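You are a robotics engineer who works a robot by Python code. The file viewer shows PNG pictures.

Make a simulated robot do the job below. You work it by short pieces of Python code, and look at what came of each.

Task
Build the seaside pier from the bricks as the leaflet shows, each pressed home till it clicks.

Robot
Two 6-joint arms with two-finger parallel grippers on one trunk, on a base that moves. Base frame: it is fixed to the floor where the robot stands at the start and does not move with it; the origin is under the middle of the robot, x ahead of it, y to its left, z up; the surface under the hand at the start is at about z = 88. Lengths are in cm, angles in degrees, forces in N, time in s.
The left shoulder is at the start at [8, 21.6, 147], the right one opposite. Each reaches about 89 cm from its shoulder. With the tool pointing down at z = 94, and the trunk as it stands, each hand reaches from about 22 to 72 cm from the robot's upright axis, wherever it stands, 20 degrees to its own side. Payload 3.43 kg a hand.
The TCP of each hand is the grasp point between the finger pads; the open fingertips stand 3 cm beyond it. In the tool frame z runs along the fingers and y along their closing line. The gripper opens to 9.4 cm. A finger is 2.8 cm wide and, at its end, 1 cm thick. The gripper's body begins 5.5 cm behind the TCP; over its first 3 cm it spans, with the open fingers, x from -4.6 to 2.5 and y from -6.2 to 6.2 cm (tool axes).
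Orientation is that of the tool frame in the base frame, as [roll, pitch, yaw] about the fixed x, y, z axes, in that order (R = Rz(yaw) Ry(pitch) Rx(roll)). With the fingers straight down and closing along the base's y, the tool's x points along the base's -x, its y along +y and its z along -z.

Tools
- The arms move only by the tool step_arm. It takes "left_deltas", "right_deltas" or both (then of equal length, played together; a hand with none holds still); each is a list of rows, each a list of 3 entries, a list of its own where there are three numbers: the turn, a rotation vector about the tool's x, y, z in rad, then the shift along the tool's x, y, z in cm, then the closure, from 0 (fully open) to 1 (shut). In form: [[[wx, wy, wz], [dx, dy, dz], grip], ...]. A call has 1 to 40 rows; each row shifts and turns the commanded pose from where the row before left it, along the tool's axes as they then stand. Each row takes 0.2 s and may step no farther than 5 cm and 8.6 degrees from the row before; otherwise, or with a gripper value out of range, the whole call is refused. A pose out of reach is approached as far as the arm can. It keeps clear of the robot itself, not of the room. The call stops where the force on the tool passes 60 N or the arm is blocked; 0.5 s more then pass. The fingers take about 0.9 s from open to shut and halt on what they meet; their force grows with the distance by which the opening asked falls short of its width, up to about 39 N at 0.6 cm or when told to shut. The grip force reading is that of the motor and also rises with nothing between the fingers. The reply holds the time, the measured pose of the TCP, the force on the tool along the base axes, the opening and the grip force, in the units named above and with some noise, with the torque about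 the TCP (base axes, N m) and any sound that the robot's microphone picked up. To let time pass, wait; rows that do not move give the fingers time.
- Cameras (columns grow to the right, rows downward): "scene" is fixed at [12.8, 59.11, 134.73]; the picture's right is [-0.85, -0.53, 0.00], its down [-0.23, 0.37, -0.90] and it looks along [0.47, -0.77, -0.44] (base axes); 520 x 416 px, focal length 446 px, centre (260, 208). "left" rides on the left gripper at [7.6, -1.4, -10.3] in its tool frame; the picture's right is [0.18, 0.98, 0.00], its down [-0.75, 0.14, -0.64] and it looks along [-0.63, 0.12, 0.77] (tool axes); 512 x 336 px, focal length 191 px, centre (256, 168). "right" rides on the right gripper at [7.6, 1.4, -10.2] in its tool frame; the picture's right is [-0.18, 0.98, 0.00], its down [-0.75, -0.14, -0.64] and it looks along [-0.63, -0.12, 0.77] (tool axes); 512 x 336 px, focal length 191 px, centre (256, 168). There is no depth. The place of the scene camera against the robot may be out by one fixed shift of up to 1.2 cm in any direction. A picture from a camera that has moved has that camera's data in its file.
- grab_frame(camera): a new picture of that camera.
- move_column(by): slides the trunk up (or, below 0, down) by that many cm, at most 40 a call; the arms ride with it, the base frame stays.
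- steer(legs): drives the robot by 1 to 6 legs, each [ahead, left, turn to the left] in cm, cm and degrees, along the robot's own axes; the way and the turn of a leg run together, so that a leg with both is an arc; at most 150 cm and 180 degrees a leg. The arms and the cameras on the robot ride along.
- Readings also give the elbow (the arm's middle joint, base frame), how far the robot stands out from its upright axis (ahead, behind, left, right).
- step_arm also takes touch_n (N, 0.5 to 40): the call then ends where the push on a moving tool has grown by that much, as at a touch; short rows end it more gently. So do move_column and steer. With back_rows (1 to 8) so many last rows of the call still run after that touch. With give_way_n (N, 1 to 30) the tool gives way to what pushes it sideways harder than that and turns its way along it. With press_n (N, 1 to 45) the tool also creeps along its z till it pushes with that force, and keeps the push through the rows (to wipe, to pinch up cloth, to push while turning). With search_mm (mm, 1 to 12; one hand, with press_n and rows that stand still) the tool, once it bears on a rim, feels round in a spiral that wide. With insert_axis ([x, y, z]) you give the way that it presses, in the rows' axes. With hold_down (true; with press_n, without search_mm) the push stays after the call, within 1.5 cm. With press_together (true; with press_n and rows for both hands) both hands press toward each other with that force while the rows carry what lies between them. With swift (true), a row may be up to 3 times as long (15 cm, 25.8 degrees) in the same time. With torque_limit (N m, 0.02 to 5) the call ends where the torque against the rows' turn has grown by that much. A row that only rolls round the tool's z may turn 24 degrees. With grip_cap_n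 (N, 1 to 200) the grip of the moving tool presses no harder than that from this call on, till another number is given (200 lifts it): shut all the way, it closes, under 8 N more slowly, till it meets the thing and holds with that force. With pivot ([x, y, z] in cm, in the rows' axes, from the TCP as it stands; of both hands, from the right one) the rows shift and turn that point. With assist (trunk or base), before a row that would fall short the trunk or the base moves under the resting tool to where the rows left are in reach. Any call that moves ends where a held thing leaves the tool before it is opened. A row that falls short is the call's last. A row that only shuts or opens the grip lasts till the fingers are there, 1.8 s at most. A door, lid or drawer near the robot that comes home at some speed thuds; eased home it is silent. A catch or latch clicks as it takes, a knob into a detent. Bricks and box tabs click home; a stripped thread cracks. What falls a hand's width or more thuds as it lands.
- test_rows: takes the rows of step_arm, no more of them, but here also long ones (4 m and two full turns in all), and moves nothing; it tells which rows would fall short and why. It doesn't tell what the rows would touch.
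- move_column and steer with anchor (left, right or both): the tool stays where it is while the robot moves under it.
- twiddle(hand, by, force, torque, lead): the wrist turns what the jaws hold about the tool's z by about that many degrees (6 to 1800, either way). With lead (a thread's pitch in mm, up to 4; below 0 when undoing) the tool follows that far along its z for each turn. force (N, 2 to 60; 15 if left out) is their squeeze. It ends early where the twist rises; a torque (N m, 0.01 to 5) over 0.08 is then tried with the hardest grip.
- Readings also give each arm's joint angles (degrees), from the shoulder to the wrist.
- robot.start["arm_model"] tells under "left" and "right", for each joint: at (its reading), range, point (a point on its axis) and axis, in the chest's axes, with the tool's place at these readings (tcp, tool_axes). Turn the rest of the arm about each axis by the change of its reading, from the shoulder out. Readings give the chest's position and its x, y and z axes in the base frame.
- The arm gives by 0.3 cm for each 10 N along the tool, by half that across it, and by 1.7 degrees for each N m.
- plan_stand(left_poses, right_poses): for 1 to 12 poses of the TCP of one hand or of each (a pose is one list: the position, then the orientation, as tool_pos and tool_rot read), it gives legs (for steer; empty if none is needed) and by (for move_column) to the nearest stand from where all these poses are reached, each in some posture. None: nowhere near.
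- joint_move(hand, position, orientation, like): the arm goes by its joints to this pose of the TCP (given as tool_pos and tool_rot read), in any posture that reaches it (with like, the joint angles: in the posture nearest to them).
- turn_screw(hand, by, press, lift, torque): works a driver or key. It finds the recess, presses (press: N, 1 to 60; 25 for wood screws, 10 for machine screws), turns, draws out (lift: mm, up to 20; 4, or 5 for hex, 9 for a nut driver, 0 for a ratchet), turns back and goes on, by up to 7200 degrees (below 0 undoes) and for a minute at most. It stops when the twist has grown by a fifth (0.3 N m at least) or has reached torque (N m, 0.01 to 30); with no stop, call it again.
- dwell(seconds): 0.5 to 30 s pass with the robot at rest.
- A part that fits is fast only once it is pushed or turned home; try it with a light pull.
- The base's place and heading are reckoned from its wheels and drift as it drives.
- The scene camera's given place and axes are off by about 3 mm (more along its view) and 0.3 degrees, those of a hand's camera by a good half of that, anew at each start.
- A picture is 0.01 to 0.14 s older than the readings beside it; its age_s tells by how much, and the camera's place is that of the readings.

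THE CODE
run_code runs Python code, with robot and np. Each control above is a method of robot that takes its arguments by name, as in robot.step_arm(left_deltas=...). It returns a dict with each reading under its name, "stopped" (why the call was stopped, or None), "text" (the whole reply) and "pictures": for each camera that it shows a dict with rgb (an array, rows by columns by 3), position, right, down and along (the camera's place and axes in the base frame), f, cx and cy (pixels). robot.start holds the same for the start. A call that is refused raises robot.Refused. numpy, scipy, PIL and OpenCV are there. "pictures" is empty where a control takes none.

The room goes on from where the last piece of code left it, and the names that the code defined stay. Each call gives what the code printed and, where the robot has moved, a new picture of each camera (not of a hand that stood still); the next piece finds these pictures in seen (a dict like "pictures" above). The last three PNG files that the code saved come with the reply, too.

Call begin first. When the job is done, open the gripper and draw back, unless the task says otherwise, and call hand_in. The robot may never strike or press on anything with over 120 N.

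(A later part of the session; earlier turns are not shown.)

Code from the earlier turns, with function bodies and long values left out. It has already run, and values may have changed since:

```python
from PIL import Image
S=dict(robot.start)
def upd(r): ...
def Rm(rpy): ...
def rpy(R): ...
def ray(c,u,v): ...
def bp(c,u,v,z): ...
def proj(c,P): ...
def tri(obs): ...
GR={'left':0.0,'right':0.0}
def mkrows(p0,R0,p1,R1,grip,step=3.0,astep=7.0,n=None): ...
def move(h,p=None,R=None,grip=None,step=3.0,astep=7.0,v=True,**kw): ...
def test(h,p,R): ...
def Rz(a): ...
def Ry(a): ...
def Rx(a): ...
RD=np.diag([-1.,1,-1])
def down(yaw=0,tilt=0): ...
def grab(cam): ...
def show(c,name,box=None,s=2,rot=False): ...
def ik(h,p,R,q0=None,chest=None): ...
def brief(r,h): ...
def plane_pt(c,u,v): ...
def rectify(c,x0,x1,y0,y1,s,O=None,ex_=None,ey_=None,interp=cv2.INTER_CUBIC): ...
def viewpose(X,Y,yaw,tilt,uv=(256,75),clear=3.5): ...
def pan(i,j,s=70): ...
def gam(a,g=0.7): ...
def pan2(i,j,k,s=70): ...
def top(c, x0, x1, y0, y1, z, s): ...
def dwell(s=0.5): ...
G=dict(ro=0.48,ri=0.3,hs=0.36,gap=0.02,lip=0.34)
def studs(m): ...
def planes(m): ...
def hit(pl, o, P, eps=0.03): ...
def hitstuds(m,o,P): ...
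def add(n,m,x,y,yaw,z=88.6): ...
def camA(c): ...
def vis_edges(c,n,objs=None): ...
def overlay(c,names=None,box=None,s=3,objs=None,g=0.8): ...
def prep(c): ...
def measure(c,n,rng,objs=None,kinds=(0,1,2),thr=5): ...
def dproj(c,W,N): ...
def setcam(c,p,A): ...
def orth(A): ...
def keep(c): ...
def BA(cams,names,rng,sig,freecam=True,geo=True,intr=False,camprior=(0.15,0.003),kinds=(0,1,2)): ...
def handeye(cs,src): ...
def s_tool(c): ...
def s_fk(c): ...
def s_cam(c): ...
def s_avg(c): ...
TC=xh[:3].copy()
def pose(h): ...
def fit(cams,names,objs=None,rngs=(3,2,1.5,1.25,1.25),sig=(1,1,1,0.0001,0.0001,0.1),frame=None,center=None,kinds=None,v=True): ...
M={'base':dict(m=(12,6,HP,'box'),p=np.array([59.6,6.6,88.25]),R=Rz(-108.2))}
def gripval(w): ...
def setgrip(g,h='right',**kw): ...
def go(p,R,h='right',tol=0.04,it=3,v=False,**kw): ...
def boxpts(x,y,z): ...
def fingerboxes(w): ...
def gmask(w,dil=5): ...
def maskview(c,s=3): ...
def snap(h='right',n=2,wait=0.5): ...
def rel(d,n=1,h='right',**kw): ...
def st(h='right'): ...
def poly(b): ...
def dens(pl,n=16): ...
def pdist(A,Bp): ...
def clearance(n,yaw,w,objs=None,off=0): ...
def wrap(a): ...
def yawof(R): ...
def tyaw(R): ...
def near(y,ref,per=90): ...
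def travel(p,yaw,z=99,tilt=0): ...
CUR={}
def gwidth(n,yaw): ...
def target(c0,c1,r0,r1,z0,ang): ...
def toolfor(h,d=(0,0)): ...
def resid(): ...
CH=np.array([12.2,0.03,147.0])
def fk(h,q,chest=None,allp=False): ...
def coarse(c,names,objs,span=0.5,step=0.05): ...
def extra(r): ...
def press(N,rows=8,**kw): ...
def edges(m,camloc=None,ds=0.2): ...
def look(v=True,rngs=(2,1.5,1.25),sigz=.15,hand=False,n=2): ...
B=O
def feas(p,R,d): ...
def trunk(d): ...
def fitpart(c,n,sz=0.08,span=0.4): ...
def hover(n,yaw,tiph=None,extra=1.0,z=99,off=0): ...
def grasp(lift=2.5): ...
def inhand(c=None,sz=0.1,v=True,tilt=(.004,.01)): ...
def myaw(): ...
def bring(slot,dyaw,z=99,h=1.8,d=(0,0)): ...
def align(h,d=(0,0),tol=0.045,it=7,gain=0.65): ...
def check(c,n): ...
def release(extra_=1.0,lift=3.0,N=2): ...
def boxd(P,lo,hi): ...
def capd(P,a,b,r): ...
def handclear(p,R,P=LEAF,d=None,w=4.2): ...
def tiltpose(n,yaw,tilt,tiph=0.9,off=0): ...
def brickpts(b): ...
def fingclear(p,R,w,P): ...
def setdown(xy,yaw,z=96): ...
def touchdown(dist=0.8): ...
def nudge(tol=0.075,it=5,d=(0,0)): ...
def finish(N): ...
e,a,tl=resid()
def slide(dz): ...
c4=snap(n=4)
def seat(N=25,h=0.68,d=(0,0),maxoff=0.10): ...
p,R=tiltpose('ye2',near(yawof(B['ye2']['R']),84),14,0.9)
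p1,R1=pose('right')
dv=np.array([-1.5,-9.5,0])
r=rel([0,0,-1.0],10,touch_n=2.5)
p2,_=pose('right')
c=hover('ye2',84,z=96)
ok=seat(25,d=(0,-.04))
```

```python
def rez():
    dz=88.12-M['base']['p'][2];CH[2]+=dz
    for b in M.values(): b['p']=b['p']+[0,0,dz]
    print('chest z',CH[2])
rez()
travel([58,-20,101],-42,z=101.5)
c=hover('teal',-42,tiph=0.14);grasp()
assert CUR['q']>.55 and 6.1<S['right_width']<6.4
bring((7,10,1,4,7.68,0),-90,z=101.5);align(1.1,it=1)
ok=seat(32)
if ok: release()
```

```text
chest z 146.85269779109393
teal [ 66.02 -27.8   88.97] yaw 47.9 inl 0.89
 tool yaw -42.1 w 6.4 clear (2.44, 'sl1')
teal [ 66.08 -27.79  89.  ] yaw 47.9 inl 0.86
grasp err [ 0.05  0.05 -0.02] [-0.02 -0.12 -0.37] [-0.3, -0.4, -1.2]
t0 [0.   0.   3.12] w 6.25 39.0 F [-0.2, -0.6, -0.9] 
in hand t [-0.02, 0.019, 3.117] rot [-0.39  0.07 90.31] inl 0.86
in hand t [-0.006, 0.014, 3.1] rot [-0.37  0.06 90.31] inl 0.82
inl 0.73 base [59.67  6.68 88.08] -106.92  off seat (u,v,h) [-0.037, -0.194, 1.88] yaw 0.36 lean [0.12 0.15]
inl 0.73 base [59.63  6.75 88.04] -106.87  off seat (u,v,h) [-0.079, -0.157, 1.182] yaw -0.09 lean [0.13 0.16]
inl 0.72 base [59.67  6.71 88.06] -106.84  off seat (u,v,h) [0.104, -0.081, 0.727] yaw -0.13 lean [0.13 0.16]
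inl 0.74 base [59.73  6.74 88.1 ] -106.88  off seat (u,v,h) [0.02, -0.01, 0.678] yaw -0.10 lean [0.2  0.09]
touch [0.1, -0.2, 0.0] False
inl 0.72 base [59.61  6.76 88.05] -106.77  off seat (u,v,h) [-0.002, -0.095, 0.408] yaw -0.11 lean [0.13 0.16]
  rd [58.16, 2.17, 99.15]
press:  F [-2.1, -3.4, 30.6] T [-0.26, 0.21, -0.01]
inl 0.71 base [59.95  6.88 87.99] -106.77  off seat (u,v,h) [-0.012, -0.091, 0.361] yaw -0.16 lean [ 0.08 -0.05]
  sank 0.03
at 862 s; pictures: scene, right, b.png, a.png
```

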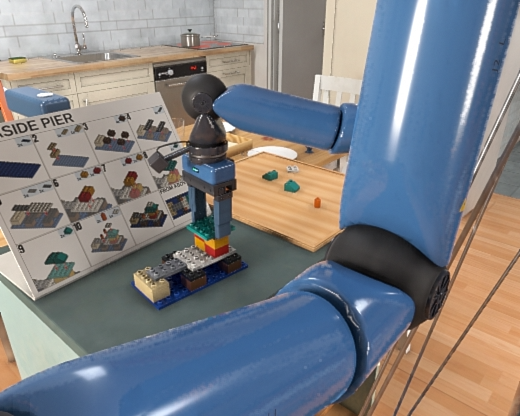

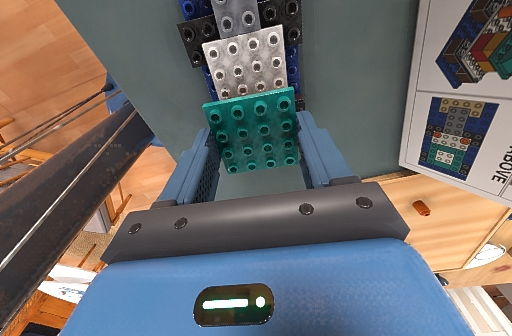

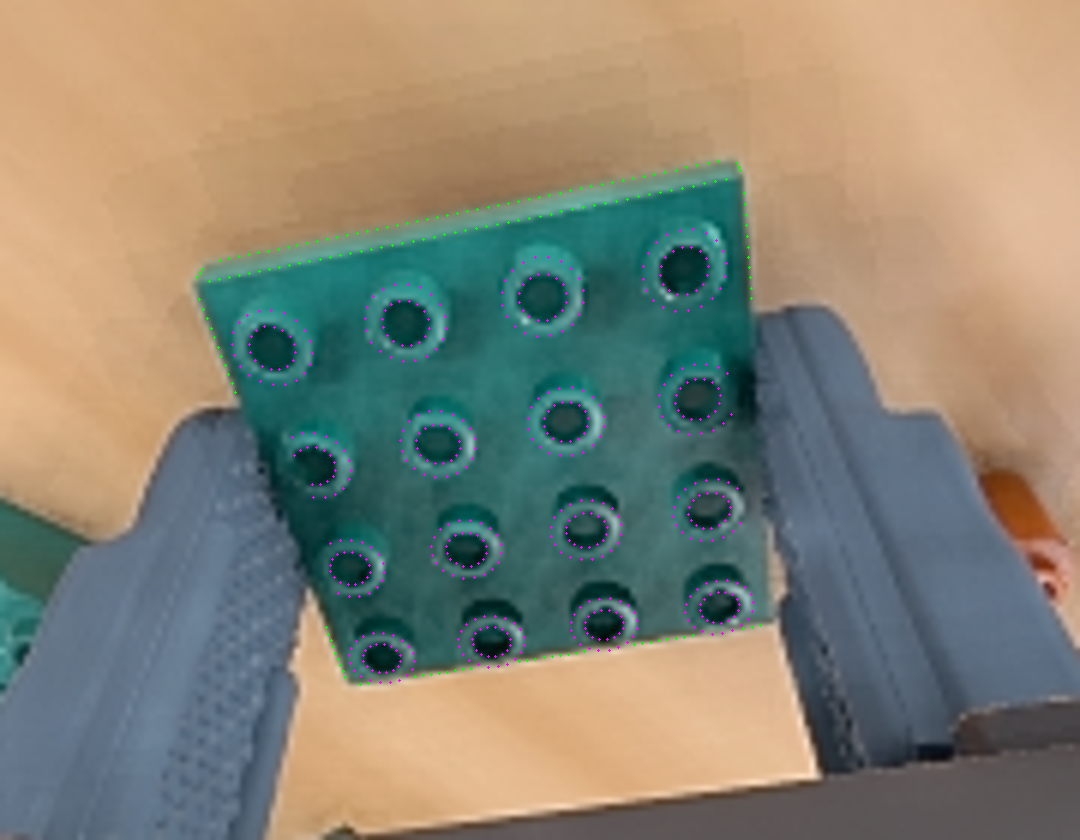

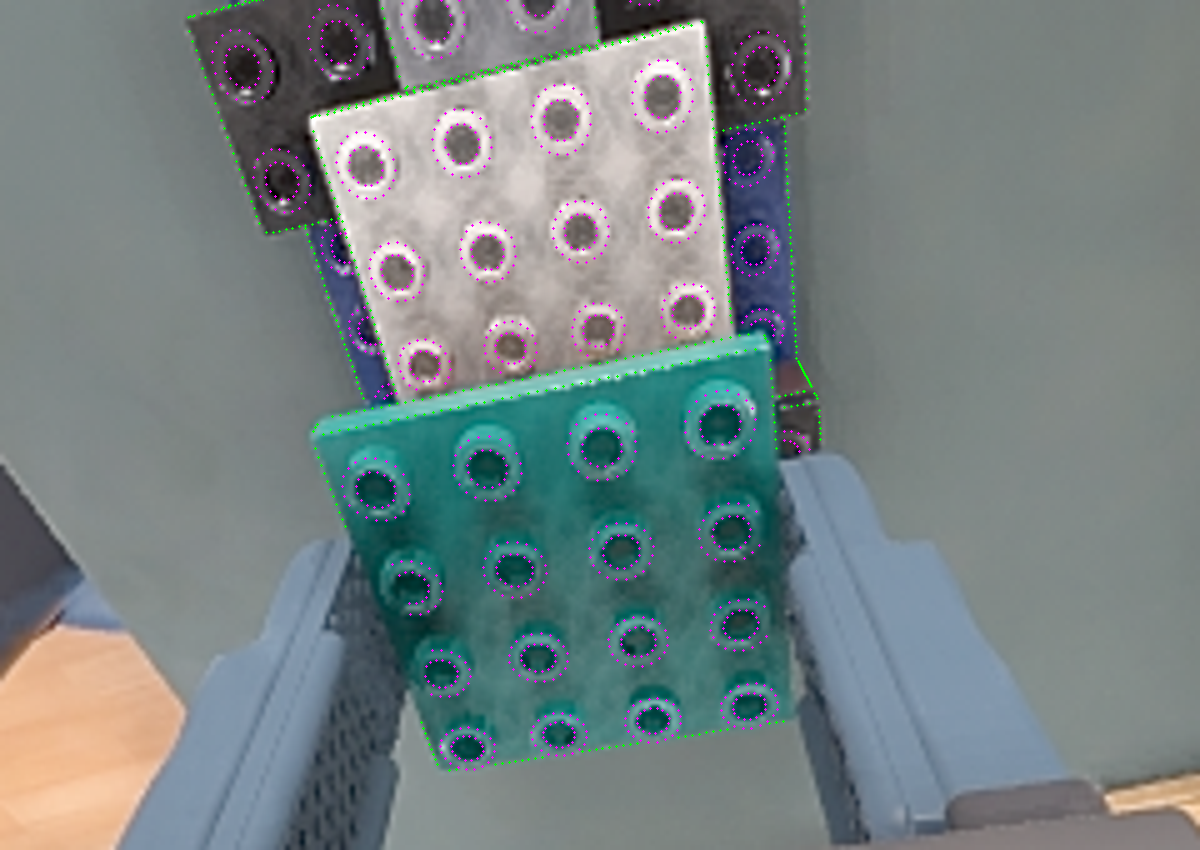

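```python
seat.__defaults__=(25,0.68,(0,0),0.07);nudge.__defaults__=(0.05,5,(0,0))
press(2,rows=8);c,O=look(hand=True);resid()
e=nudge()
for k in range(2):
    if np.linalg.norm(e[:2])>=.07: e=nudge()
if np.linalg.norm(e[:2])<.07:
    ok=finish(32)
    if ok: release()
```

```text
press:  F [-0.8, -0.4, 2.8] T [-0.07, -0.07, -0.01]
in hand t [0.001, 0.016, 3.076] rot [-0.64  0.07 90.25] inl 0.84
inl 0.69 base [59.75  6.78 88.09] -106.86  off seat (u,v,h) [-0.027, -0.092, 0.406] yaw -0.19 lean [-0.06 -0.03]
  off seat (u,v,h) [-0.027, -0.092, 0.406] yaw -0.19 lean [-0.06 -0.03]
inl 0.73 base [59.69  6.79 88.08] -106.83  off seat (u,v,h) [-0.034, -0.096, 0.418] yaw -0.20 lean [-0.07  0.11]
inl 0.72 base [59.67  6.68 88.05] -106.92  off seat (u,v,h) [-0.018, -0.004, 0.397] yaw -0.11 lean [-0.15  0.17]
touch [0.0, -0.2, 0.2] False
inl 0.71 base [59.68  6.69 88.04] -106.97  off seat (u,v,h) [-0.01, 0.002, 0.347] yaw -0.06 lean [-0.15  0.17]
  rd [58.28, 2.12, 99.17]
press: heard: click F [-3.8, -4.5, 30.6] T [-0.13, 0.18, 0.03]
inl 0.71 base [59.88  6.83 87.91] -106.90  off seat (u,v,h) [-0.016, 0.019, -0.036] yaw 0.02 lean [-0.35  0.09]
  sank 0.31
press:  F [-0.4, -1.0, 1.0] T [0.03, -0.16, -0.02]
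inl 0.78 base [59.72  6.74 88.06] -106.93
fit ['teal'] d [-0.02 -0.    0.03] [ 0.   -0.1  -0.04] n 550 med 0.15 inl 0.89
at 875 s; pictures: scene, right, c.png
```

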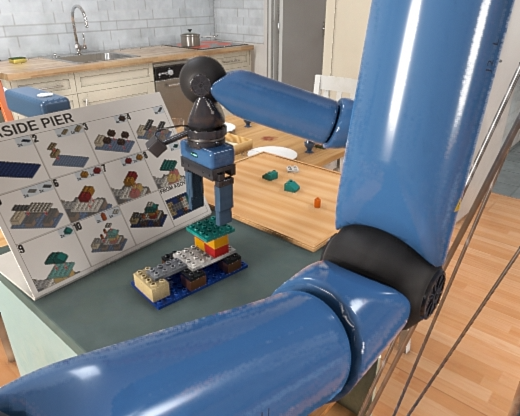

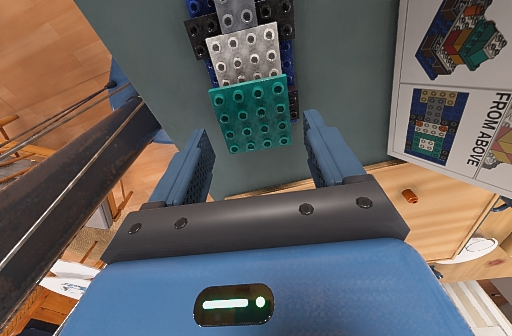

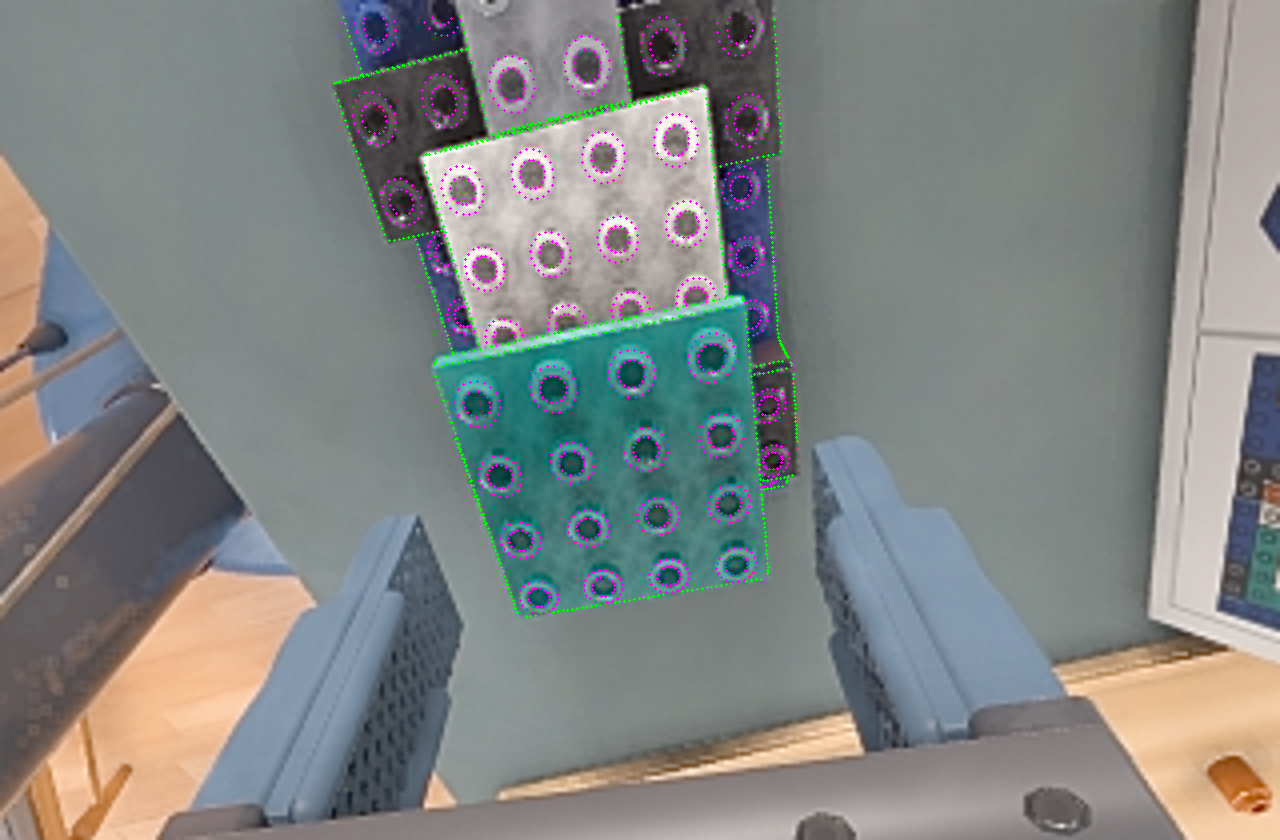

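```python
rez()
travel([58,-20,101],-40,z=102)
c=hover('sl2',-16,tiph=0.62);grasp()
```

```text
chest z 146.9090957959619
sl2 [ 70.5  -40.08  89.09] yaw -15.9 inl 0.68
 tool yaw -15.9 w 3.2 clear (3.52, 'white22')
sl2 [ 70.45 -40.07  89.09] yaw -16.1 inl 0.69
grasp err [ 0.03  0.02 -0.07] [-0.22  0.27 -0.27] [-0.3, -0.4, -0.4]
t0 [0.01 0.   3.55] w 3.0 39.1 F [0.0, -1.1, 0.3] 
in hand t [-0.062, 0.043, 3.552] rot [ 0.28 -0.54  0.72] inl 0.65
at 891 s; pictures: scene, right, a.png, b.png
```

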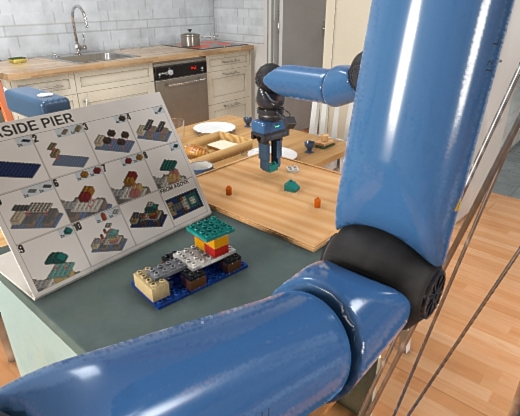

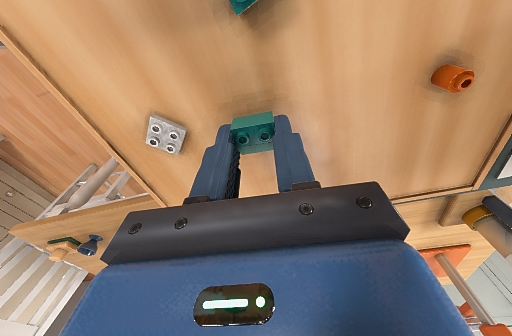

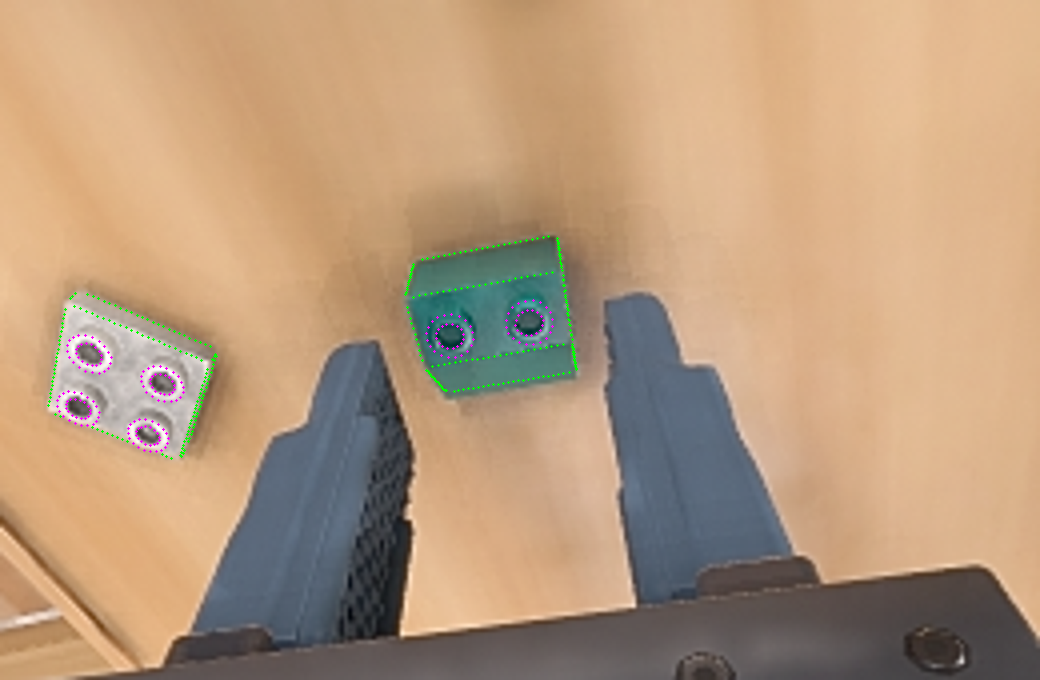

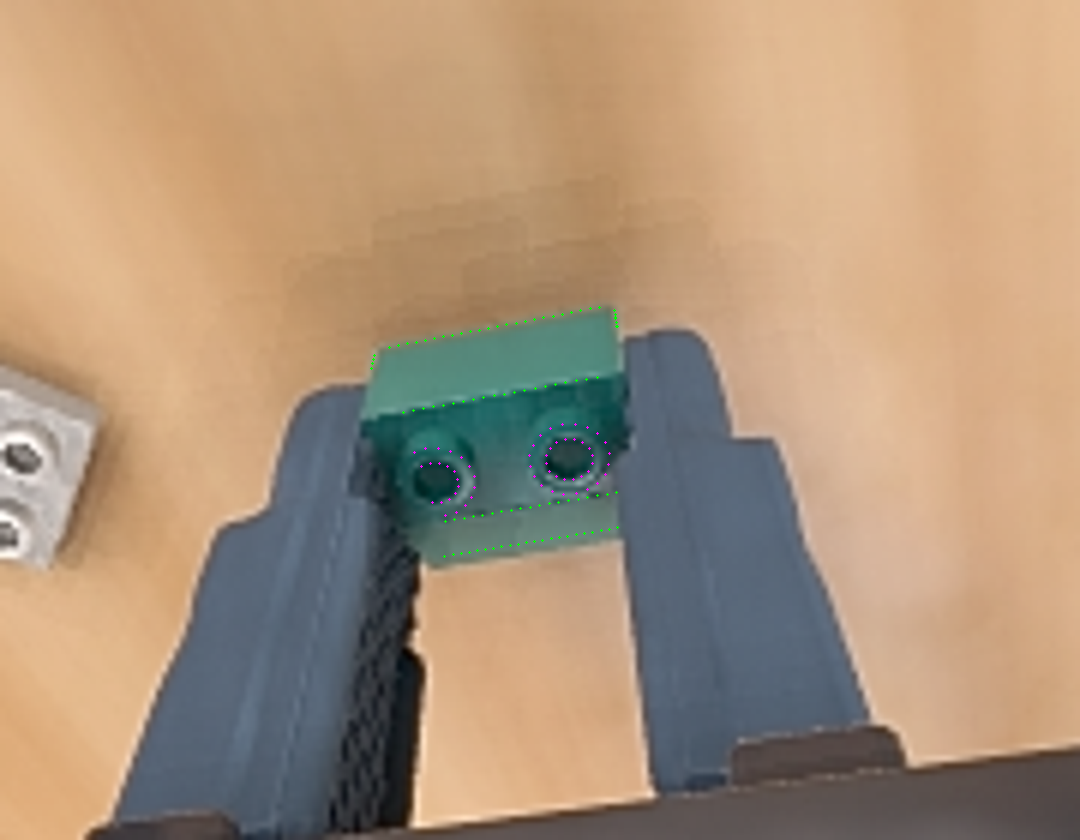

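```python
c4=snap(n=4);p,R=c4['tool']
CUR['Rr']=RD.T@Rz(-0.1);CUR['t']=np.array([-0.05,0.02,3.55])
for lip in(.34,.5,.58,.64,.72):
    G['lip']=lip;O2={'h':dict(m=CUR['m'],p=p+R@CUR['t'],R=R@CUR['Rr'])}
    print(lip,end=' ');fit([c4],['h'],O2,rngs=(1.5,1.25,1.25),sig=(1,1,1e-3,.001,.001,.003),frame=R)
G['lip']=.64;c,O=inhand(c4);Image.fromarray(overlay(c,objs=O,box=(170,60,350,200),s=6)).save('b.png')
```

```text
0.34 fit ['h'] d [0.01 0.   0.  ] [ 0.   -0.01 -0.02] n 130 med 0.28 inl 0.63
0.5 fit ['h'] d [0. 0. 0.] [ 0.   -0.01 -0.02] n 149 med 0.36 inl 0.65
0.58 fit ['h'] d [-0.  0.  0.] [ 0.   -0.01 -0.02] n 151 med 0.34 inl 0.72
0.64 fit ['h'] d [0.01 0.   0.  ] [ 0.   -0.01 -0.02] n 151 med 0.27 inl 0.79
0.72 fit ['h'] d [0.02 0.   0.  ] [ 0.   -0.   -0.02] n 152 med 0.29 inl 0.75
in hand t [-0.058, 0.031, 3.55] rot [ 0.   -0.42  0.47] inl 0.82
at 891 s; pictures: scene, b.png
```

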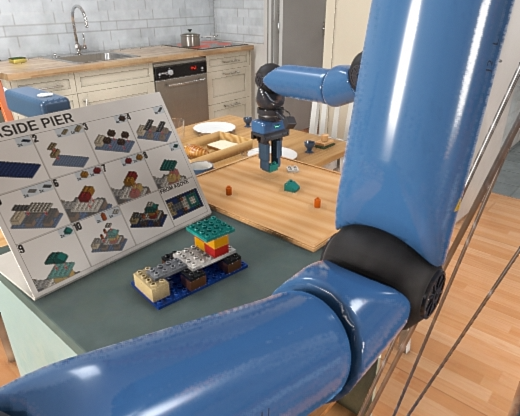

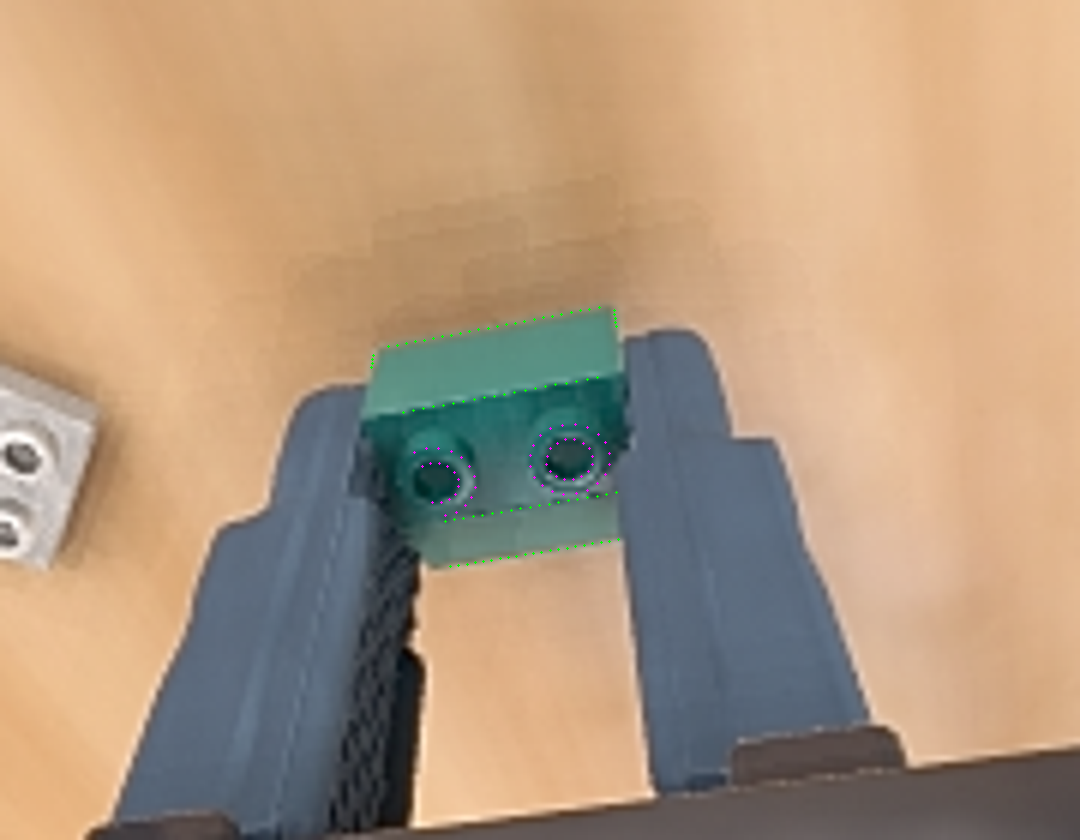

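```python
CUR['Rr']=RD.T@Rz(0.1)@Ry(-0.2)
bring((9,10,2,3,8.32,0),-90,z=102);align(1.1,it=1)
ok=seat(19)
if ok: release()
```

```text
in hand t [-0.052, 0.043, 3.55] rot [ 0.01 -0.24 -0.  ] inl 0.65
inl 0.75 base [59.68  6.74 88.09] -106.84  off seat (u,v,h) [0.077, 0.002, 1.813] yaw -0.44 lean [-0.26  0.41]
inl 0.78 base [59.71  6.73 88.13] -106.94  off seat (u,v,h) [0.069, -0.056, 1.046] yaw 0.10 lean [-0.21 -0.28]
inl 0.75 base [59.7   6.71 88.08] -106.90  off seat (u,v,h) [0.05, -0.053, 0.738] yaw 0.06 lean [-0.21 -0.28]
inl 0.77 base [59.7   6.81 88.14] -106.83  off seat (u,v,h) [-0.033, 0.023, 0.668] yaw 0.09 lean [-0.14 -0.34]
touch [-0.3, 0.0, 1.0] False
inl 0.77 base [59.68  6.78 88.09] -106.83  off seat (u,v,h) [0.092, 0.098, 0.585] yaw 0.09 lean [-0.21 -0.28]
  rd [57.76, 0.53, 100.47]
  off seat (u,v,h) [0.092, 0.098, 0.585] yaw 0.09 lean [-0.21 -0.28]
inl 0.76 base [59.7   6.78 88.12] -106.83  off seat (u,v,h) [-0.036, -0.007, 0.693] yaw 0.09 lean [-0.21 -0.28]
touch [0.3, -0.4, -0.2] False
inl 0.77 base [59.73  6.73 88.1 ] -106.91  off seat (u,v,h) [-0.075, 0.012, 0.485] yaw 0.05 lean [-0.27 -0.35]
  rd [57.79, 0.81, 100.27]
t [-0.1   0.03  3.63]
  off seat (u,v,h) [-0.026, 0.003, 0.41] yaw 0.05 lean [-0.27 -0.35]
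press: heard: click F [-2.8, -2.5, 17.9] T [0.06, 0.2, -0.04]
inl 0.74 base [59.83  6.76 87.98] -106.85  off seat (u,v,h) [-0.029, 0.013, 0.093] yaw -0.03 lean [-0.01 -0.2 ]
  sank 0.17
press:  F [-0.8, -0.5, 0.3] T [0.03, -0.04, -0.02]
inl 0.75 base [59.66  6.72 88.08] -106.90
fit ['sl2'] d [-0.    0.01  0.03] [ 0.3  -0.1   0.37] n 238 med 0.26 inl 0.72
at 916 s; pictures: scene, right, a.png, c.png
```

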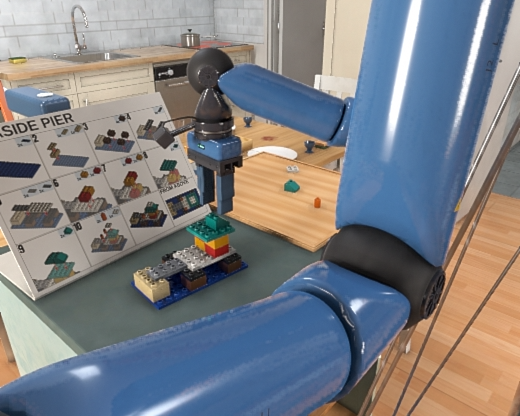

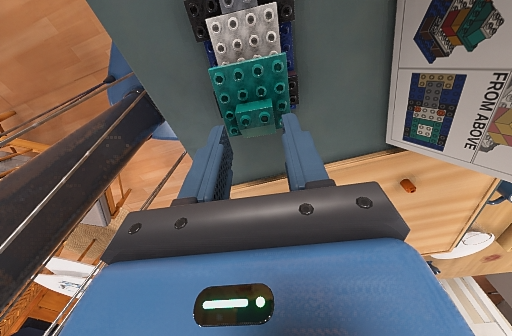

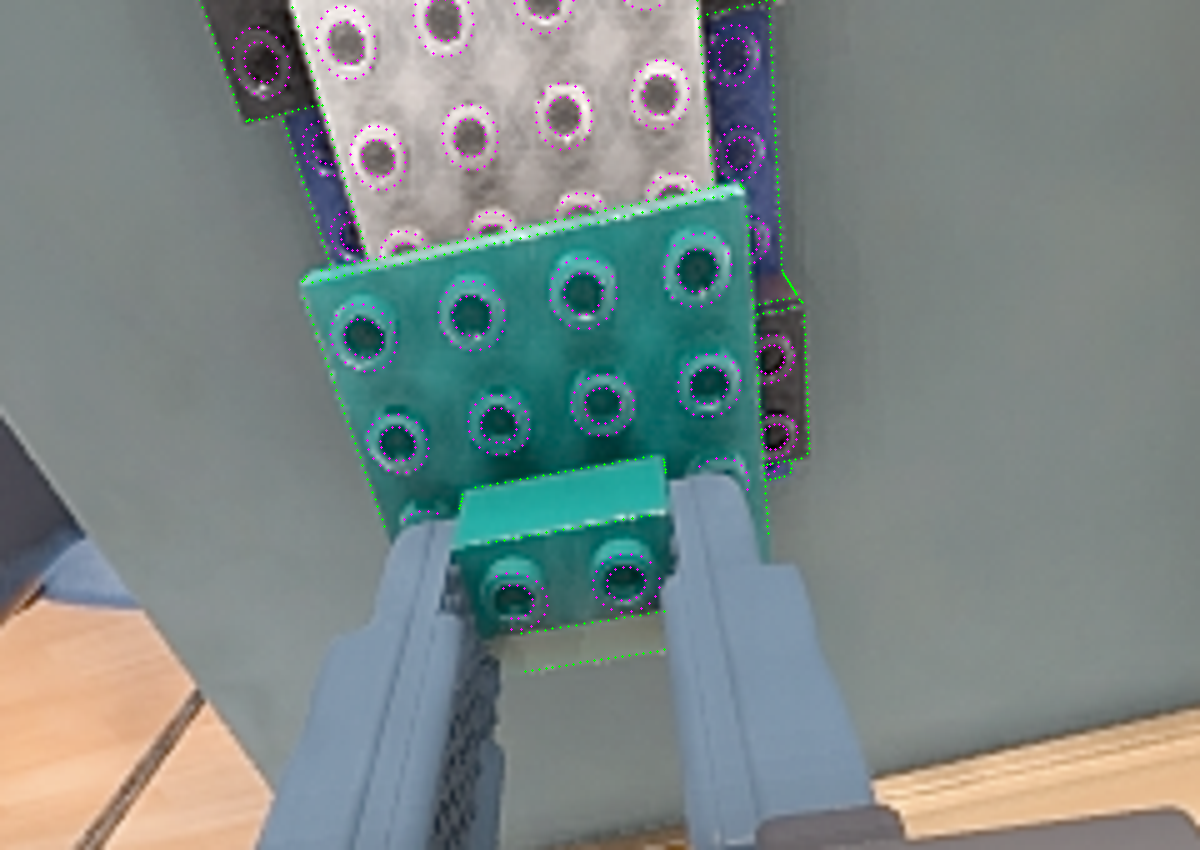

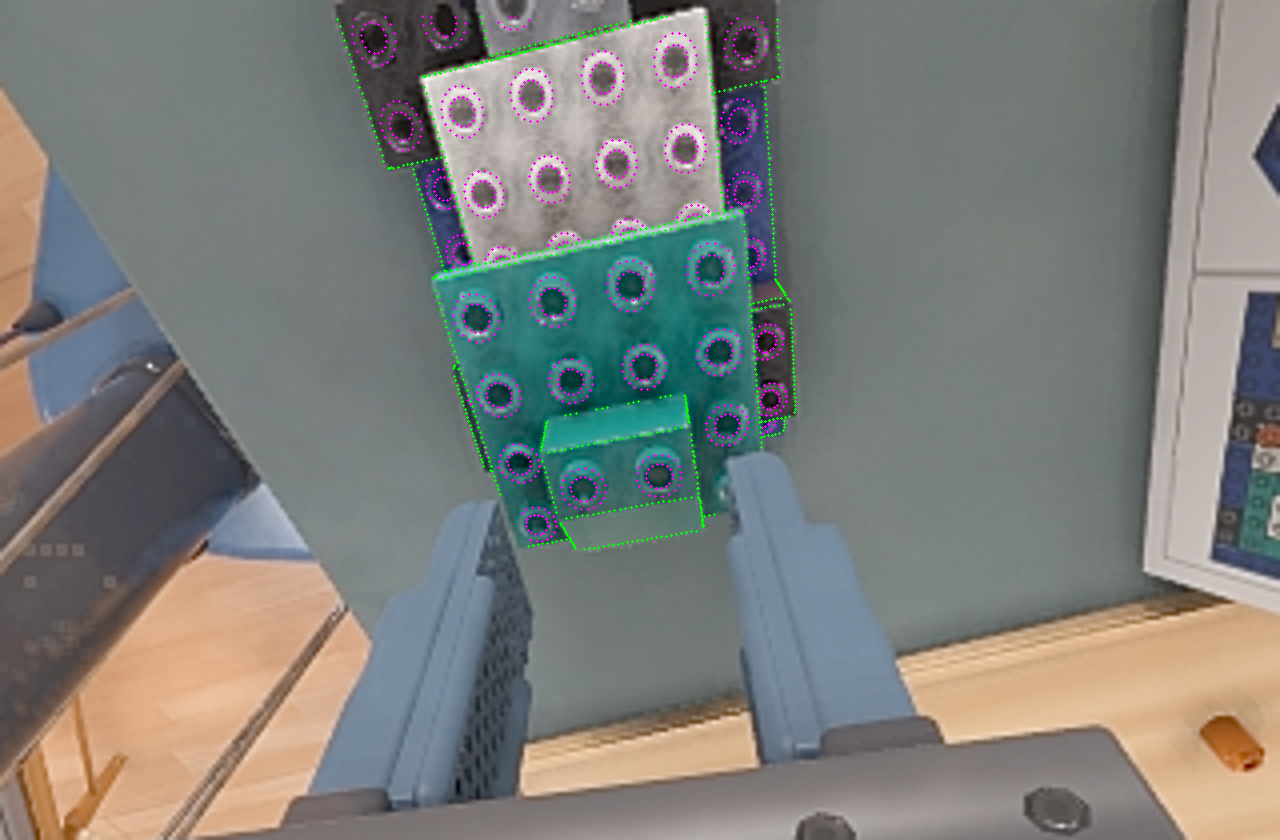

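```python
travel([58,-20,102],-40,z=103)
c=hover('sl1',4,tiph=0.62);grasp()
assert CUR['q']>.5 and 2.9<S['right_width']<3.2
print(CUR['Rr'])
bring((7,8,2,3,8.32,180),-90,z=103.5,h=3.0,d=(-.55,0));align(2.8,d=(-.45,0),it=1);align(1.2,d=(-.35,0),it=1)
seat.__defaults__=(25,0.8,(0,0),0.07)
ok=seat(19,d=(-.06,0))
if ok: release()
```

```text
sl1 [ 61.55 -36.25  89.09] yaw -176.2 inl 0.83
 tool yaw 3.8 w 3.2 clear (7.94, 'or1')
sl1 [ 61.53 -36.21  89.09] yaw -176.5 inl 0.76
grasp err [-0.06  0.01 -0.02] [ 0.09 -0.05 -0.15] [-0.6, -0.4, 0.8]
t0 [-0.06  0.    3.6 ] w 3.02 39.3 F [0.7, -0.8, 0.9] 
in hand t [-0.154, 0.026, 3.596] rot [  0.07   0.07 179.62] inl 0.70
[[ 1.    0.01  0.  ]
 [ 0.01 -1.    0.  ]
 [ 0.   -0.   -1.  ]]
in hand t [-0.138, 0.026, 3.596] rot [  0.07   0.08 179.59] inl 0.79
inl 0.71 base [59.67  6.67 88.11] -106.97  off seat (u,v,h) [-0.574, 0.08, 2.972] yaw 0.11 lean [0.25 0.31]
inl 0.71 base [59.75  6.72 88.17] -106.96  off seat (u,v,h) [-0.504, 0.012, 2.829] yaw 0.10 lean [0.33 0.24]
inl 0.71 base [59.71  6.75 88.13] -106.91  off seat (u,v,h) [-0.343, 0.247, 1.143] yaw 0.13 lean [0.34 0.24]
inl 0.70 base [59.65  6.67 88.11] -106.94  off seat (u,v,h) [-0.102, -0.101, 0.903] yaw 0.06 lean [0.26 0.31]
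inl 0.69 base [59.7   6.68 88.16] -106.94  off seat (u,v,h) [-0.023, -0.089, 0.771] yaw 0.06 lean [0.34 0.25]
inl 0.69 base [59.7   6.68 88.17] -106.94  off seat (u,v,h) [-0.022, -0.088, 0.766] yaw 0.06 lean [0.34 0.25]
inl 0.71 base [59.7   6.68 88.17] -106.94  off seat (u,v,h) [-0.02, -0.088, 0.762] yaw 0.06 lean [0.34 0.25]
touch [-0.4, -0.5, 0.2] False
inl 0.70 base [59.72  6.71 88.18] -106.93  off seat (u,v,h) [-0.141, -0.126, 0.508] yaw 0.12 lean [0.28 0.17]
  rd [58.72, 3.9, 100.45]
t [-0.2   0.01  3.69]
  off seat (u,v,h) [-0.077, -0.138, 0.41] yaw 0.12 lean [0.28 0.17]
  off seat (u,v,h) [-0.077, -0.138, 0.41] yaw 0.12 lean [0.28 0.17]
inl 0.71 base [59.7   6.69 88.14] -106.86  off seat (u,v,h) [-0.013, -0.042, 0.561] yaw 0.07 lean [0.34 0.25]
touch [-0.3, -0.7, 0.2] False
inl 0.72 base [59.65  6.63 88.09] -106.90  off seat (u,v,h) [0.015, 0.009, 0.301] yaw 0.01 lean [0.26 0.31]
  rd [58.84, 3.82, 100.37]
press: heard: click F [0.4, -0.7, 19.0] T [-0.27, 0.11, -0.05]
inl 0.68 base [59.75  6.69 88.  ] -106.88  off seat (u,v,h) [0.01, 0.011, -0.023] yaw -0.01 lean [0.02 0.01]
  sank 0.33
press:  F [-0.5, 0.5, 3.0] T [-0.18, -0.05, 0.0]
inl 0.69 base [59.6   6.64 88.1 ] -106.78
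fit ['sl1'] d [-0.03  0.02  0.03] [0.37 0.04 0.37] n 226 med 0.25 inl 0.71
at 957 s; pictures: scene, right, b.png, a.png, c.png
```

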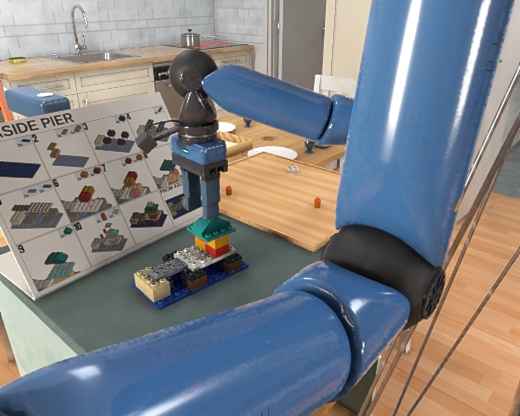

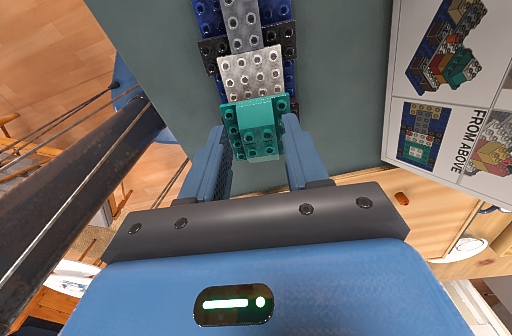

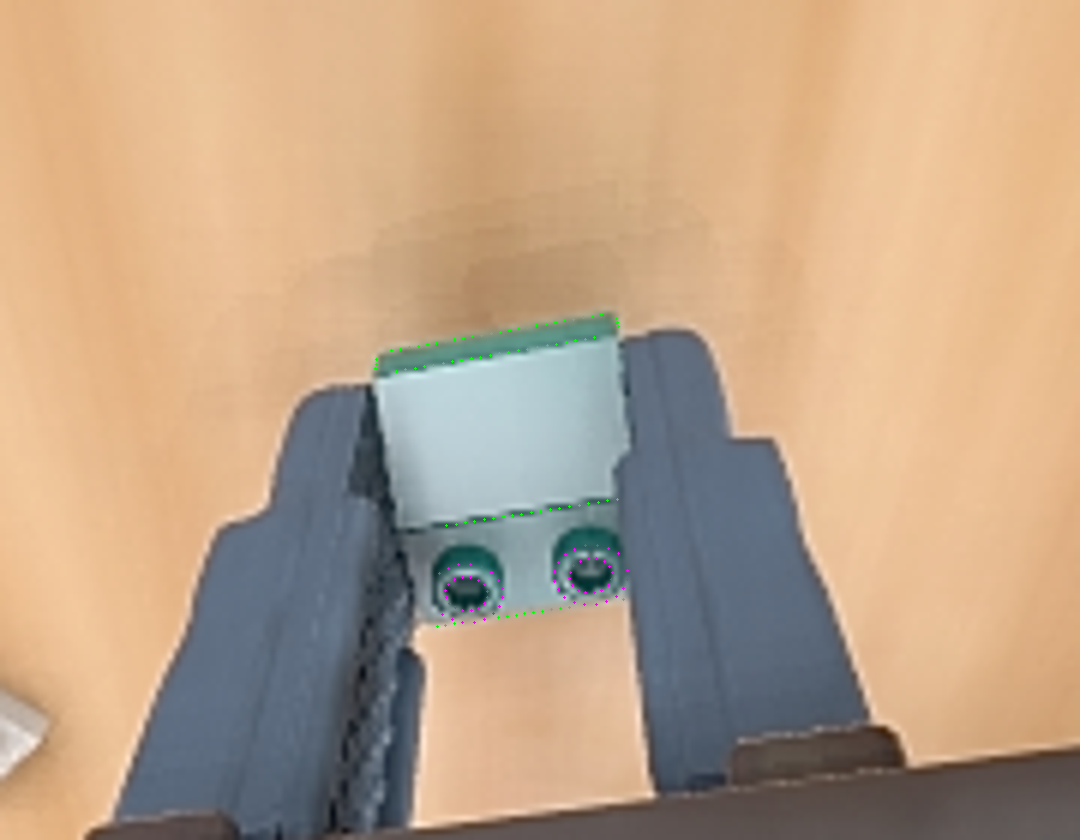

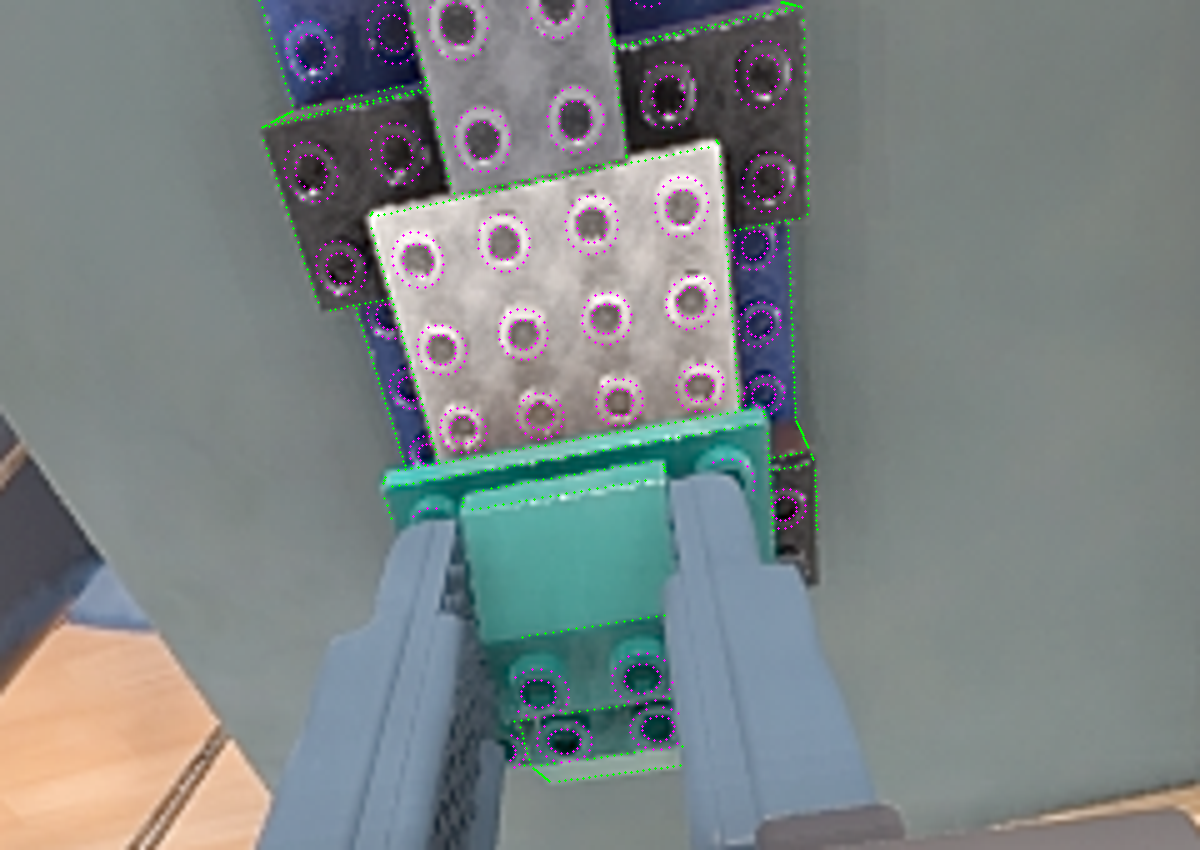

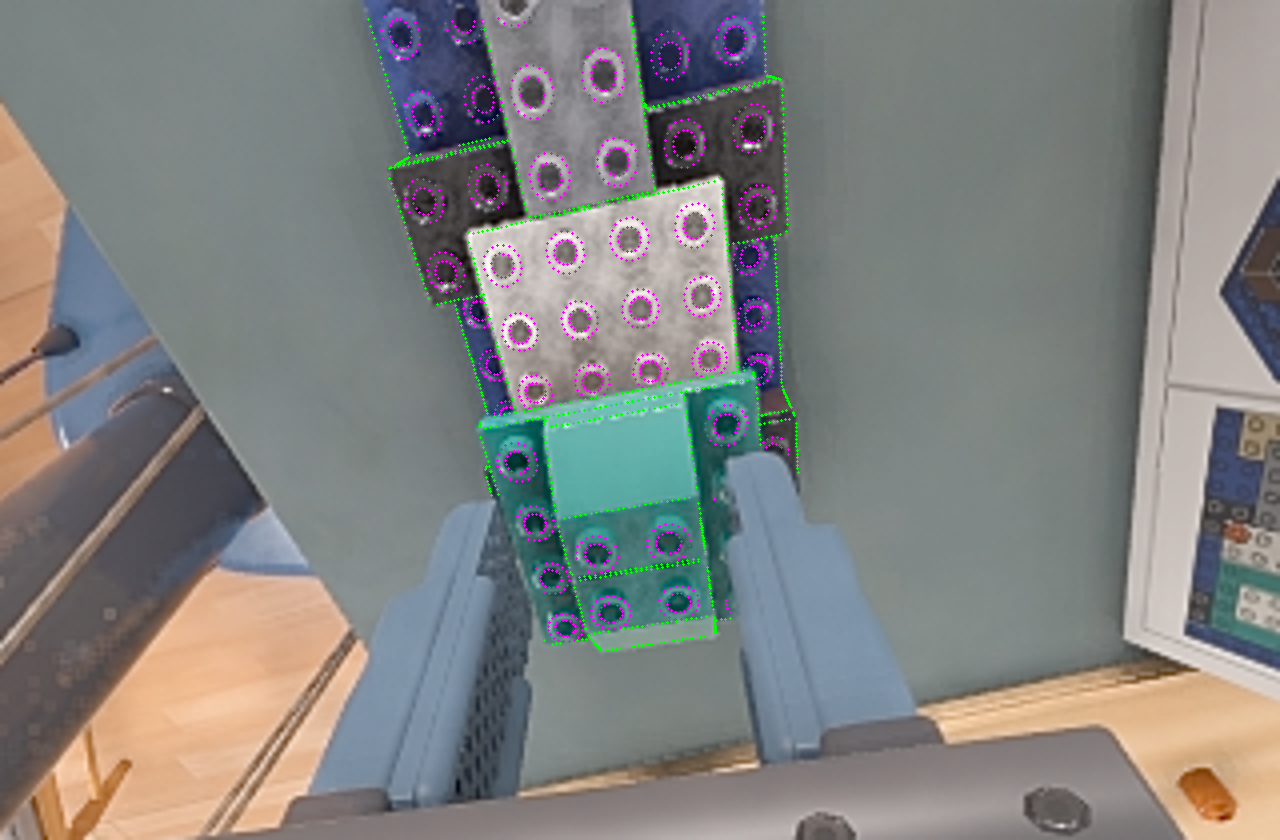

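```python
ZT=88.99
for b in B.values(): b['p'][2]=ZT
travel([56,-18,103.5],-60,z=103.5)
c=hover('or1',-60,tiph=0.68,extra=1.4);grasp()
```

```text
or1 [ 51.76 -30.36  88.99] yaw -0.2 inl 0.74
 tool yaw -60 w 1.6 clear (6.48, 'rim')
or1 [ 51.74 -30.32  88.99] yaw -0.2 inl 0.83
grasp err [ 0.09 -0.03  0.02] [-0.33  0.28  0.38] [-0.5, 0.6, -0.1]
t0 [0.08 0.   3.7 ] w 1.43 39.0 F [0.2, 0.3, -0.4] 
in hand t [-0.048, 0.055, 3.7] rot [ 0.28 -0.31 59.42] inl 0.65
at 971 s; pictures: scene, right, a.png, b.png
```

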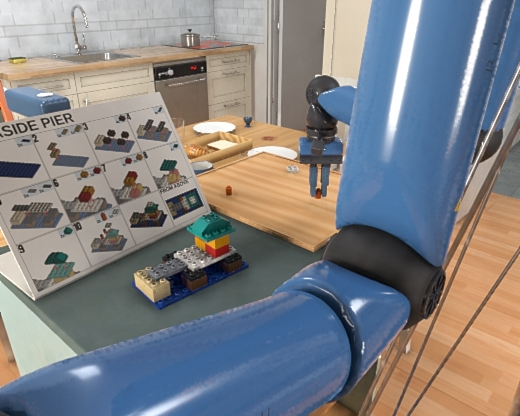

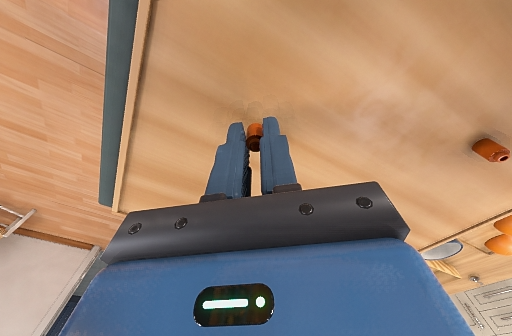

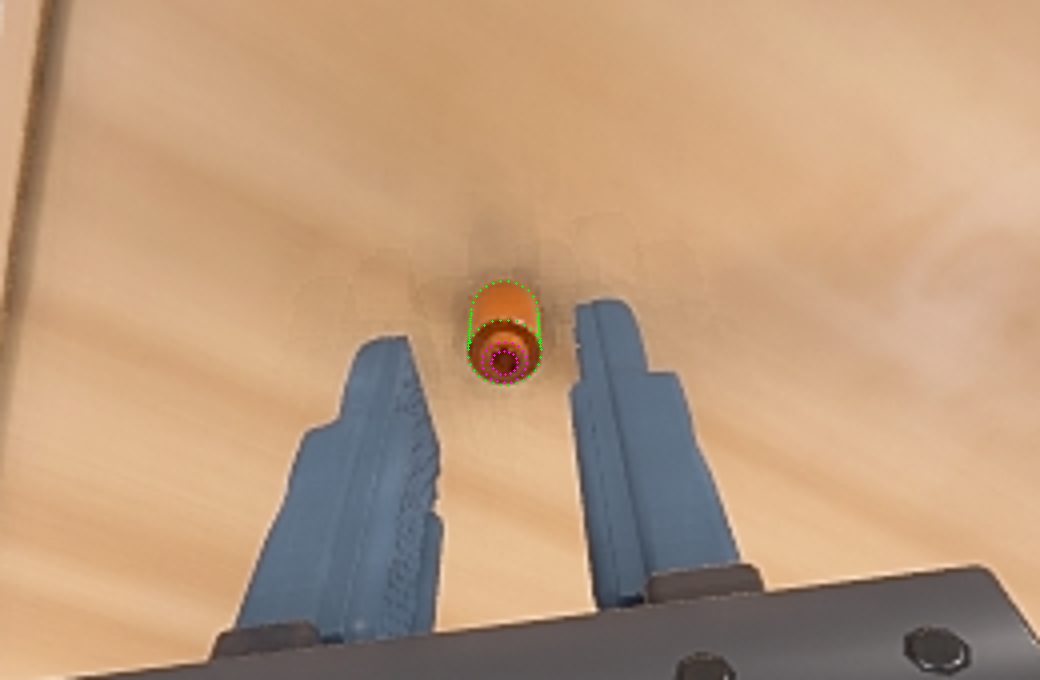

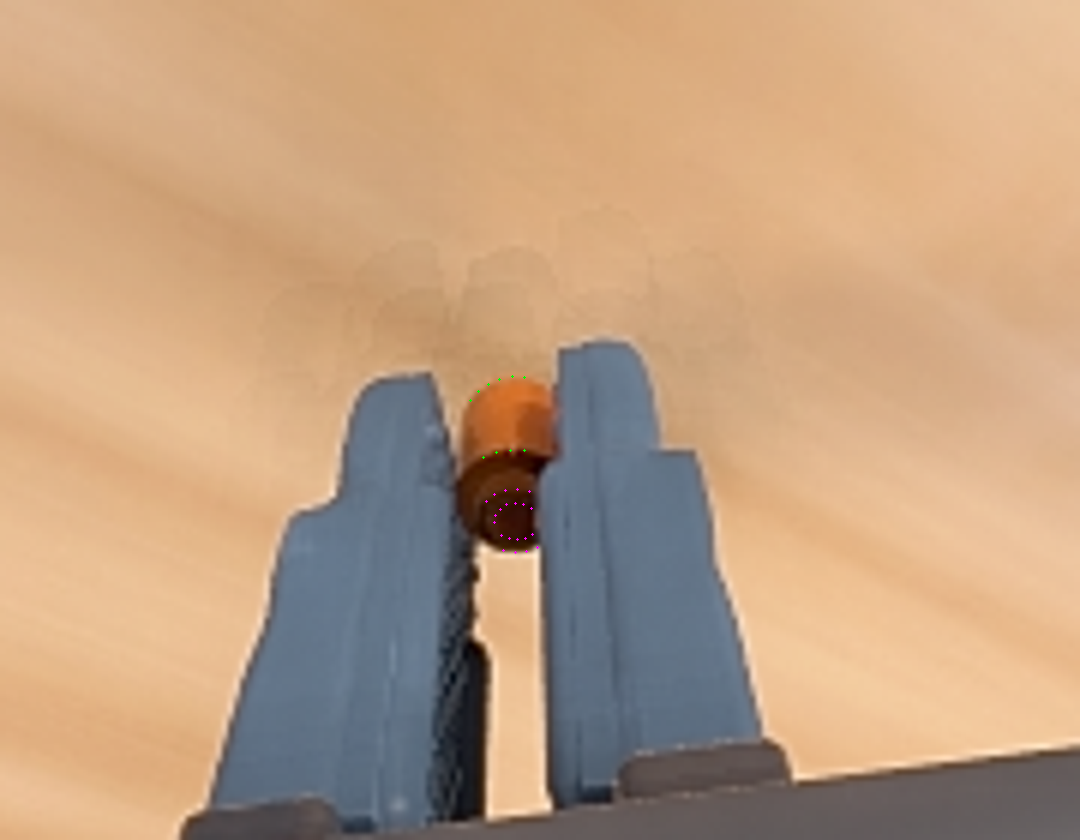

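```python
bring((5,5,4,4,3.84,0),-90,z=103.5,h=7.5,d=(-.6,0));CUR['t'][1]=0.02
align(3.0,d=(-.3,0),it=1);align(1.2,it=1)
ok=seat(11,h=.75)
if ok: release(extra_=1.0,lift=3.0)
```

```text
right t 972.2 pos [51.77, -30.22, 102.94] rot [-179.7, -0.3, 120.5] F [-0.1, -0.2, -0.4] w 1.43 g 38.7  right hand out of reach, approached as far as the arm can: row 3 (row 3: joint 5 at its end (1 is at the shoulder); short by 0.5 cm and 0.0 degrees)
Traceback (most recent call last):
  File "code80", line 2, in <module>
    bring((5,5,4,4,3.84,0),-90,z=103.5,h=7.5,d=(-.6,0));CUR['t'][1]=0.02
    ~~~~~^^^^^^^^^^^^^^^^^^^^^^^^^^^^^^^^^^^^^^^^^^^^^^
  File "code46", line 6, in bring
    travel(p,tyaw(R),z)
    ~~~~~~^^^^^^^^^^^^^
  File "code30", line 12, in travel
    if p0[2]<z-0.3: mv([p0[0],p0[1],z],R0)
                    ~~^^^^^^^^^^^^^^^^^^^^
  File "code30", line 11, in mv
    if r['stopped'] or 'reach' in r['text']: brief(r,'right');raise RuntimeError('travel problem')
                                                              ^^^^^^^^^^^^^^^^^^^^^^^^^^^^^^^^^^^^
RuntimeError: travel problem
at 972 s; pictures: scene, right
```

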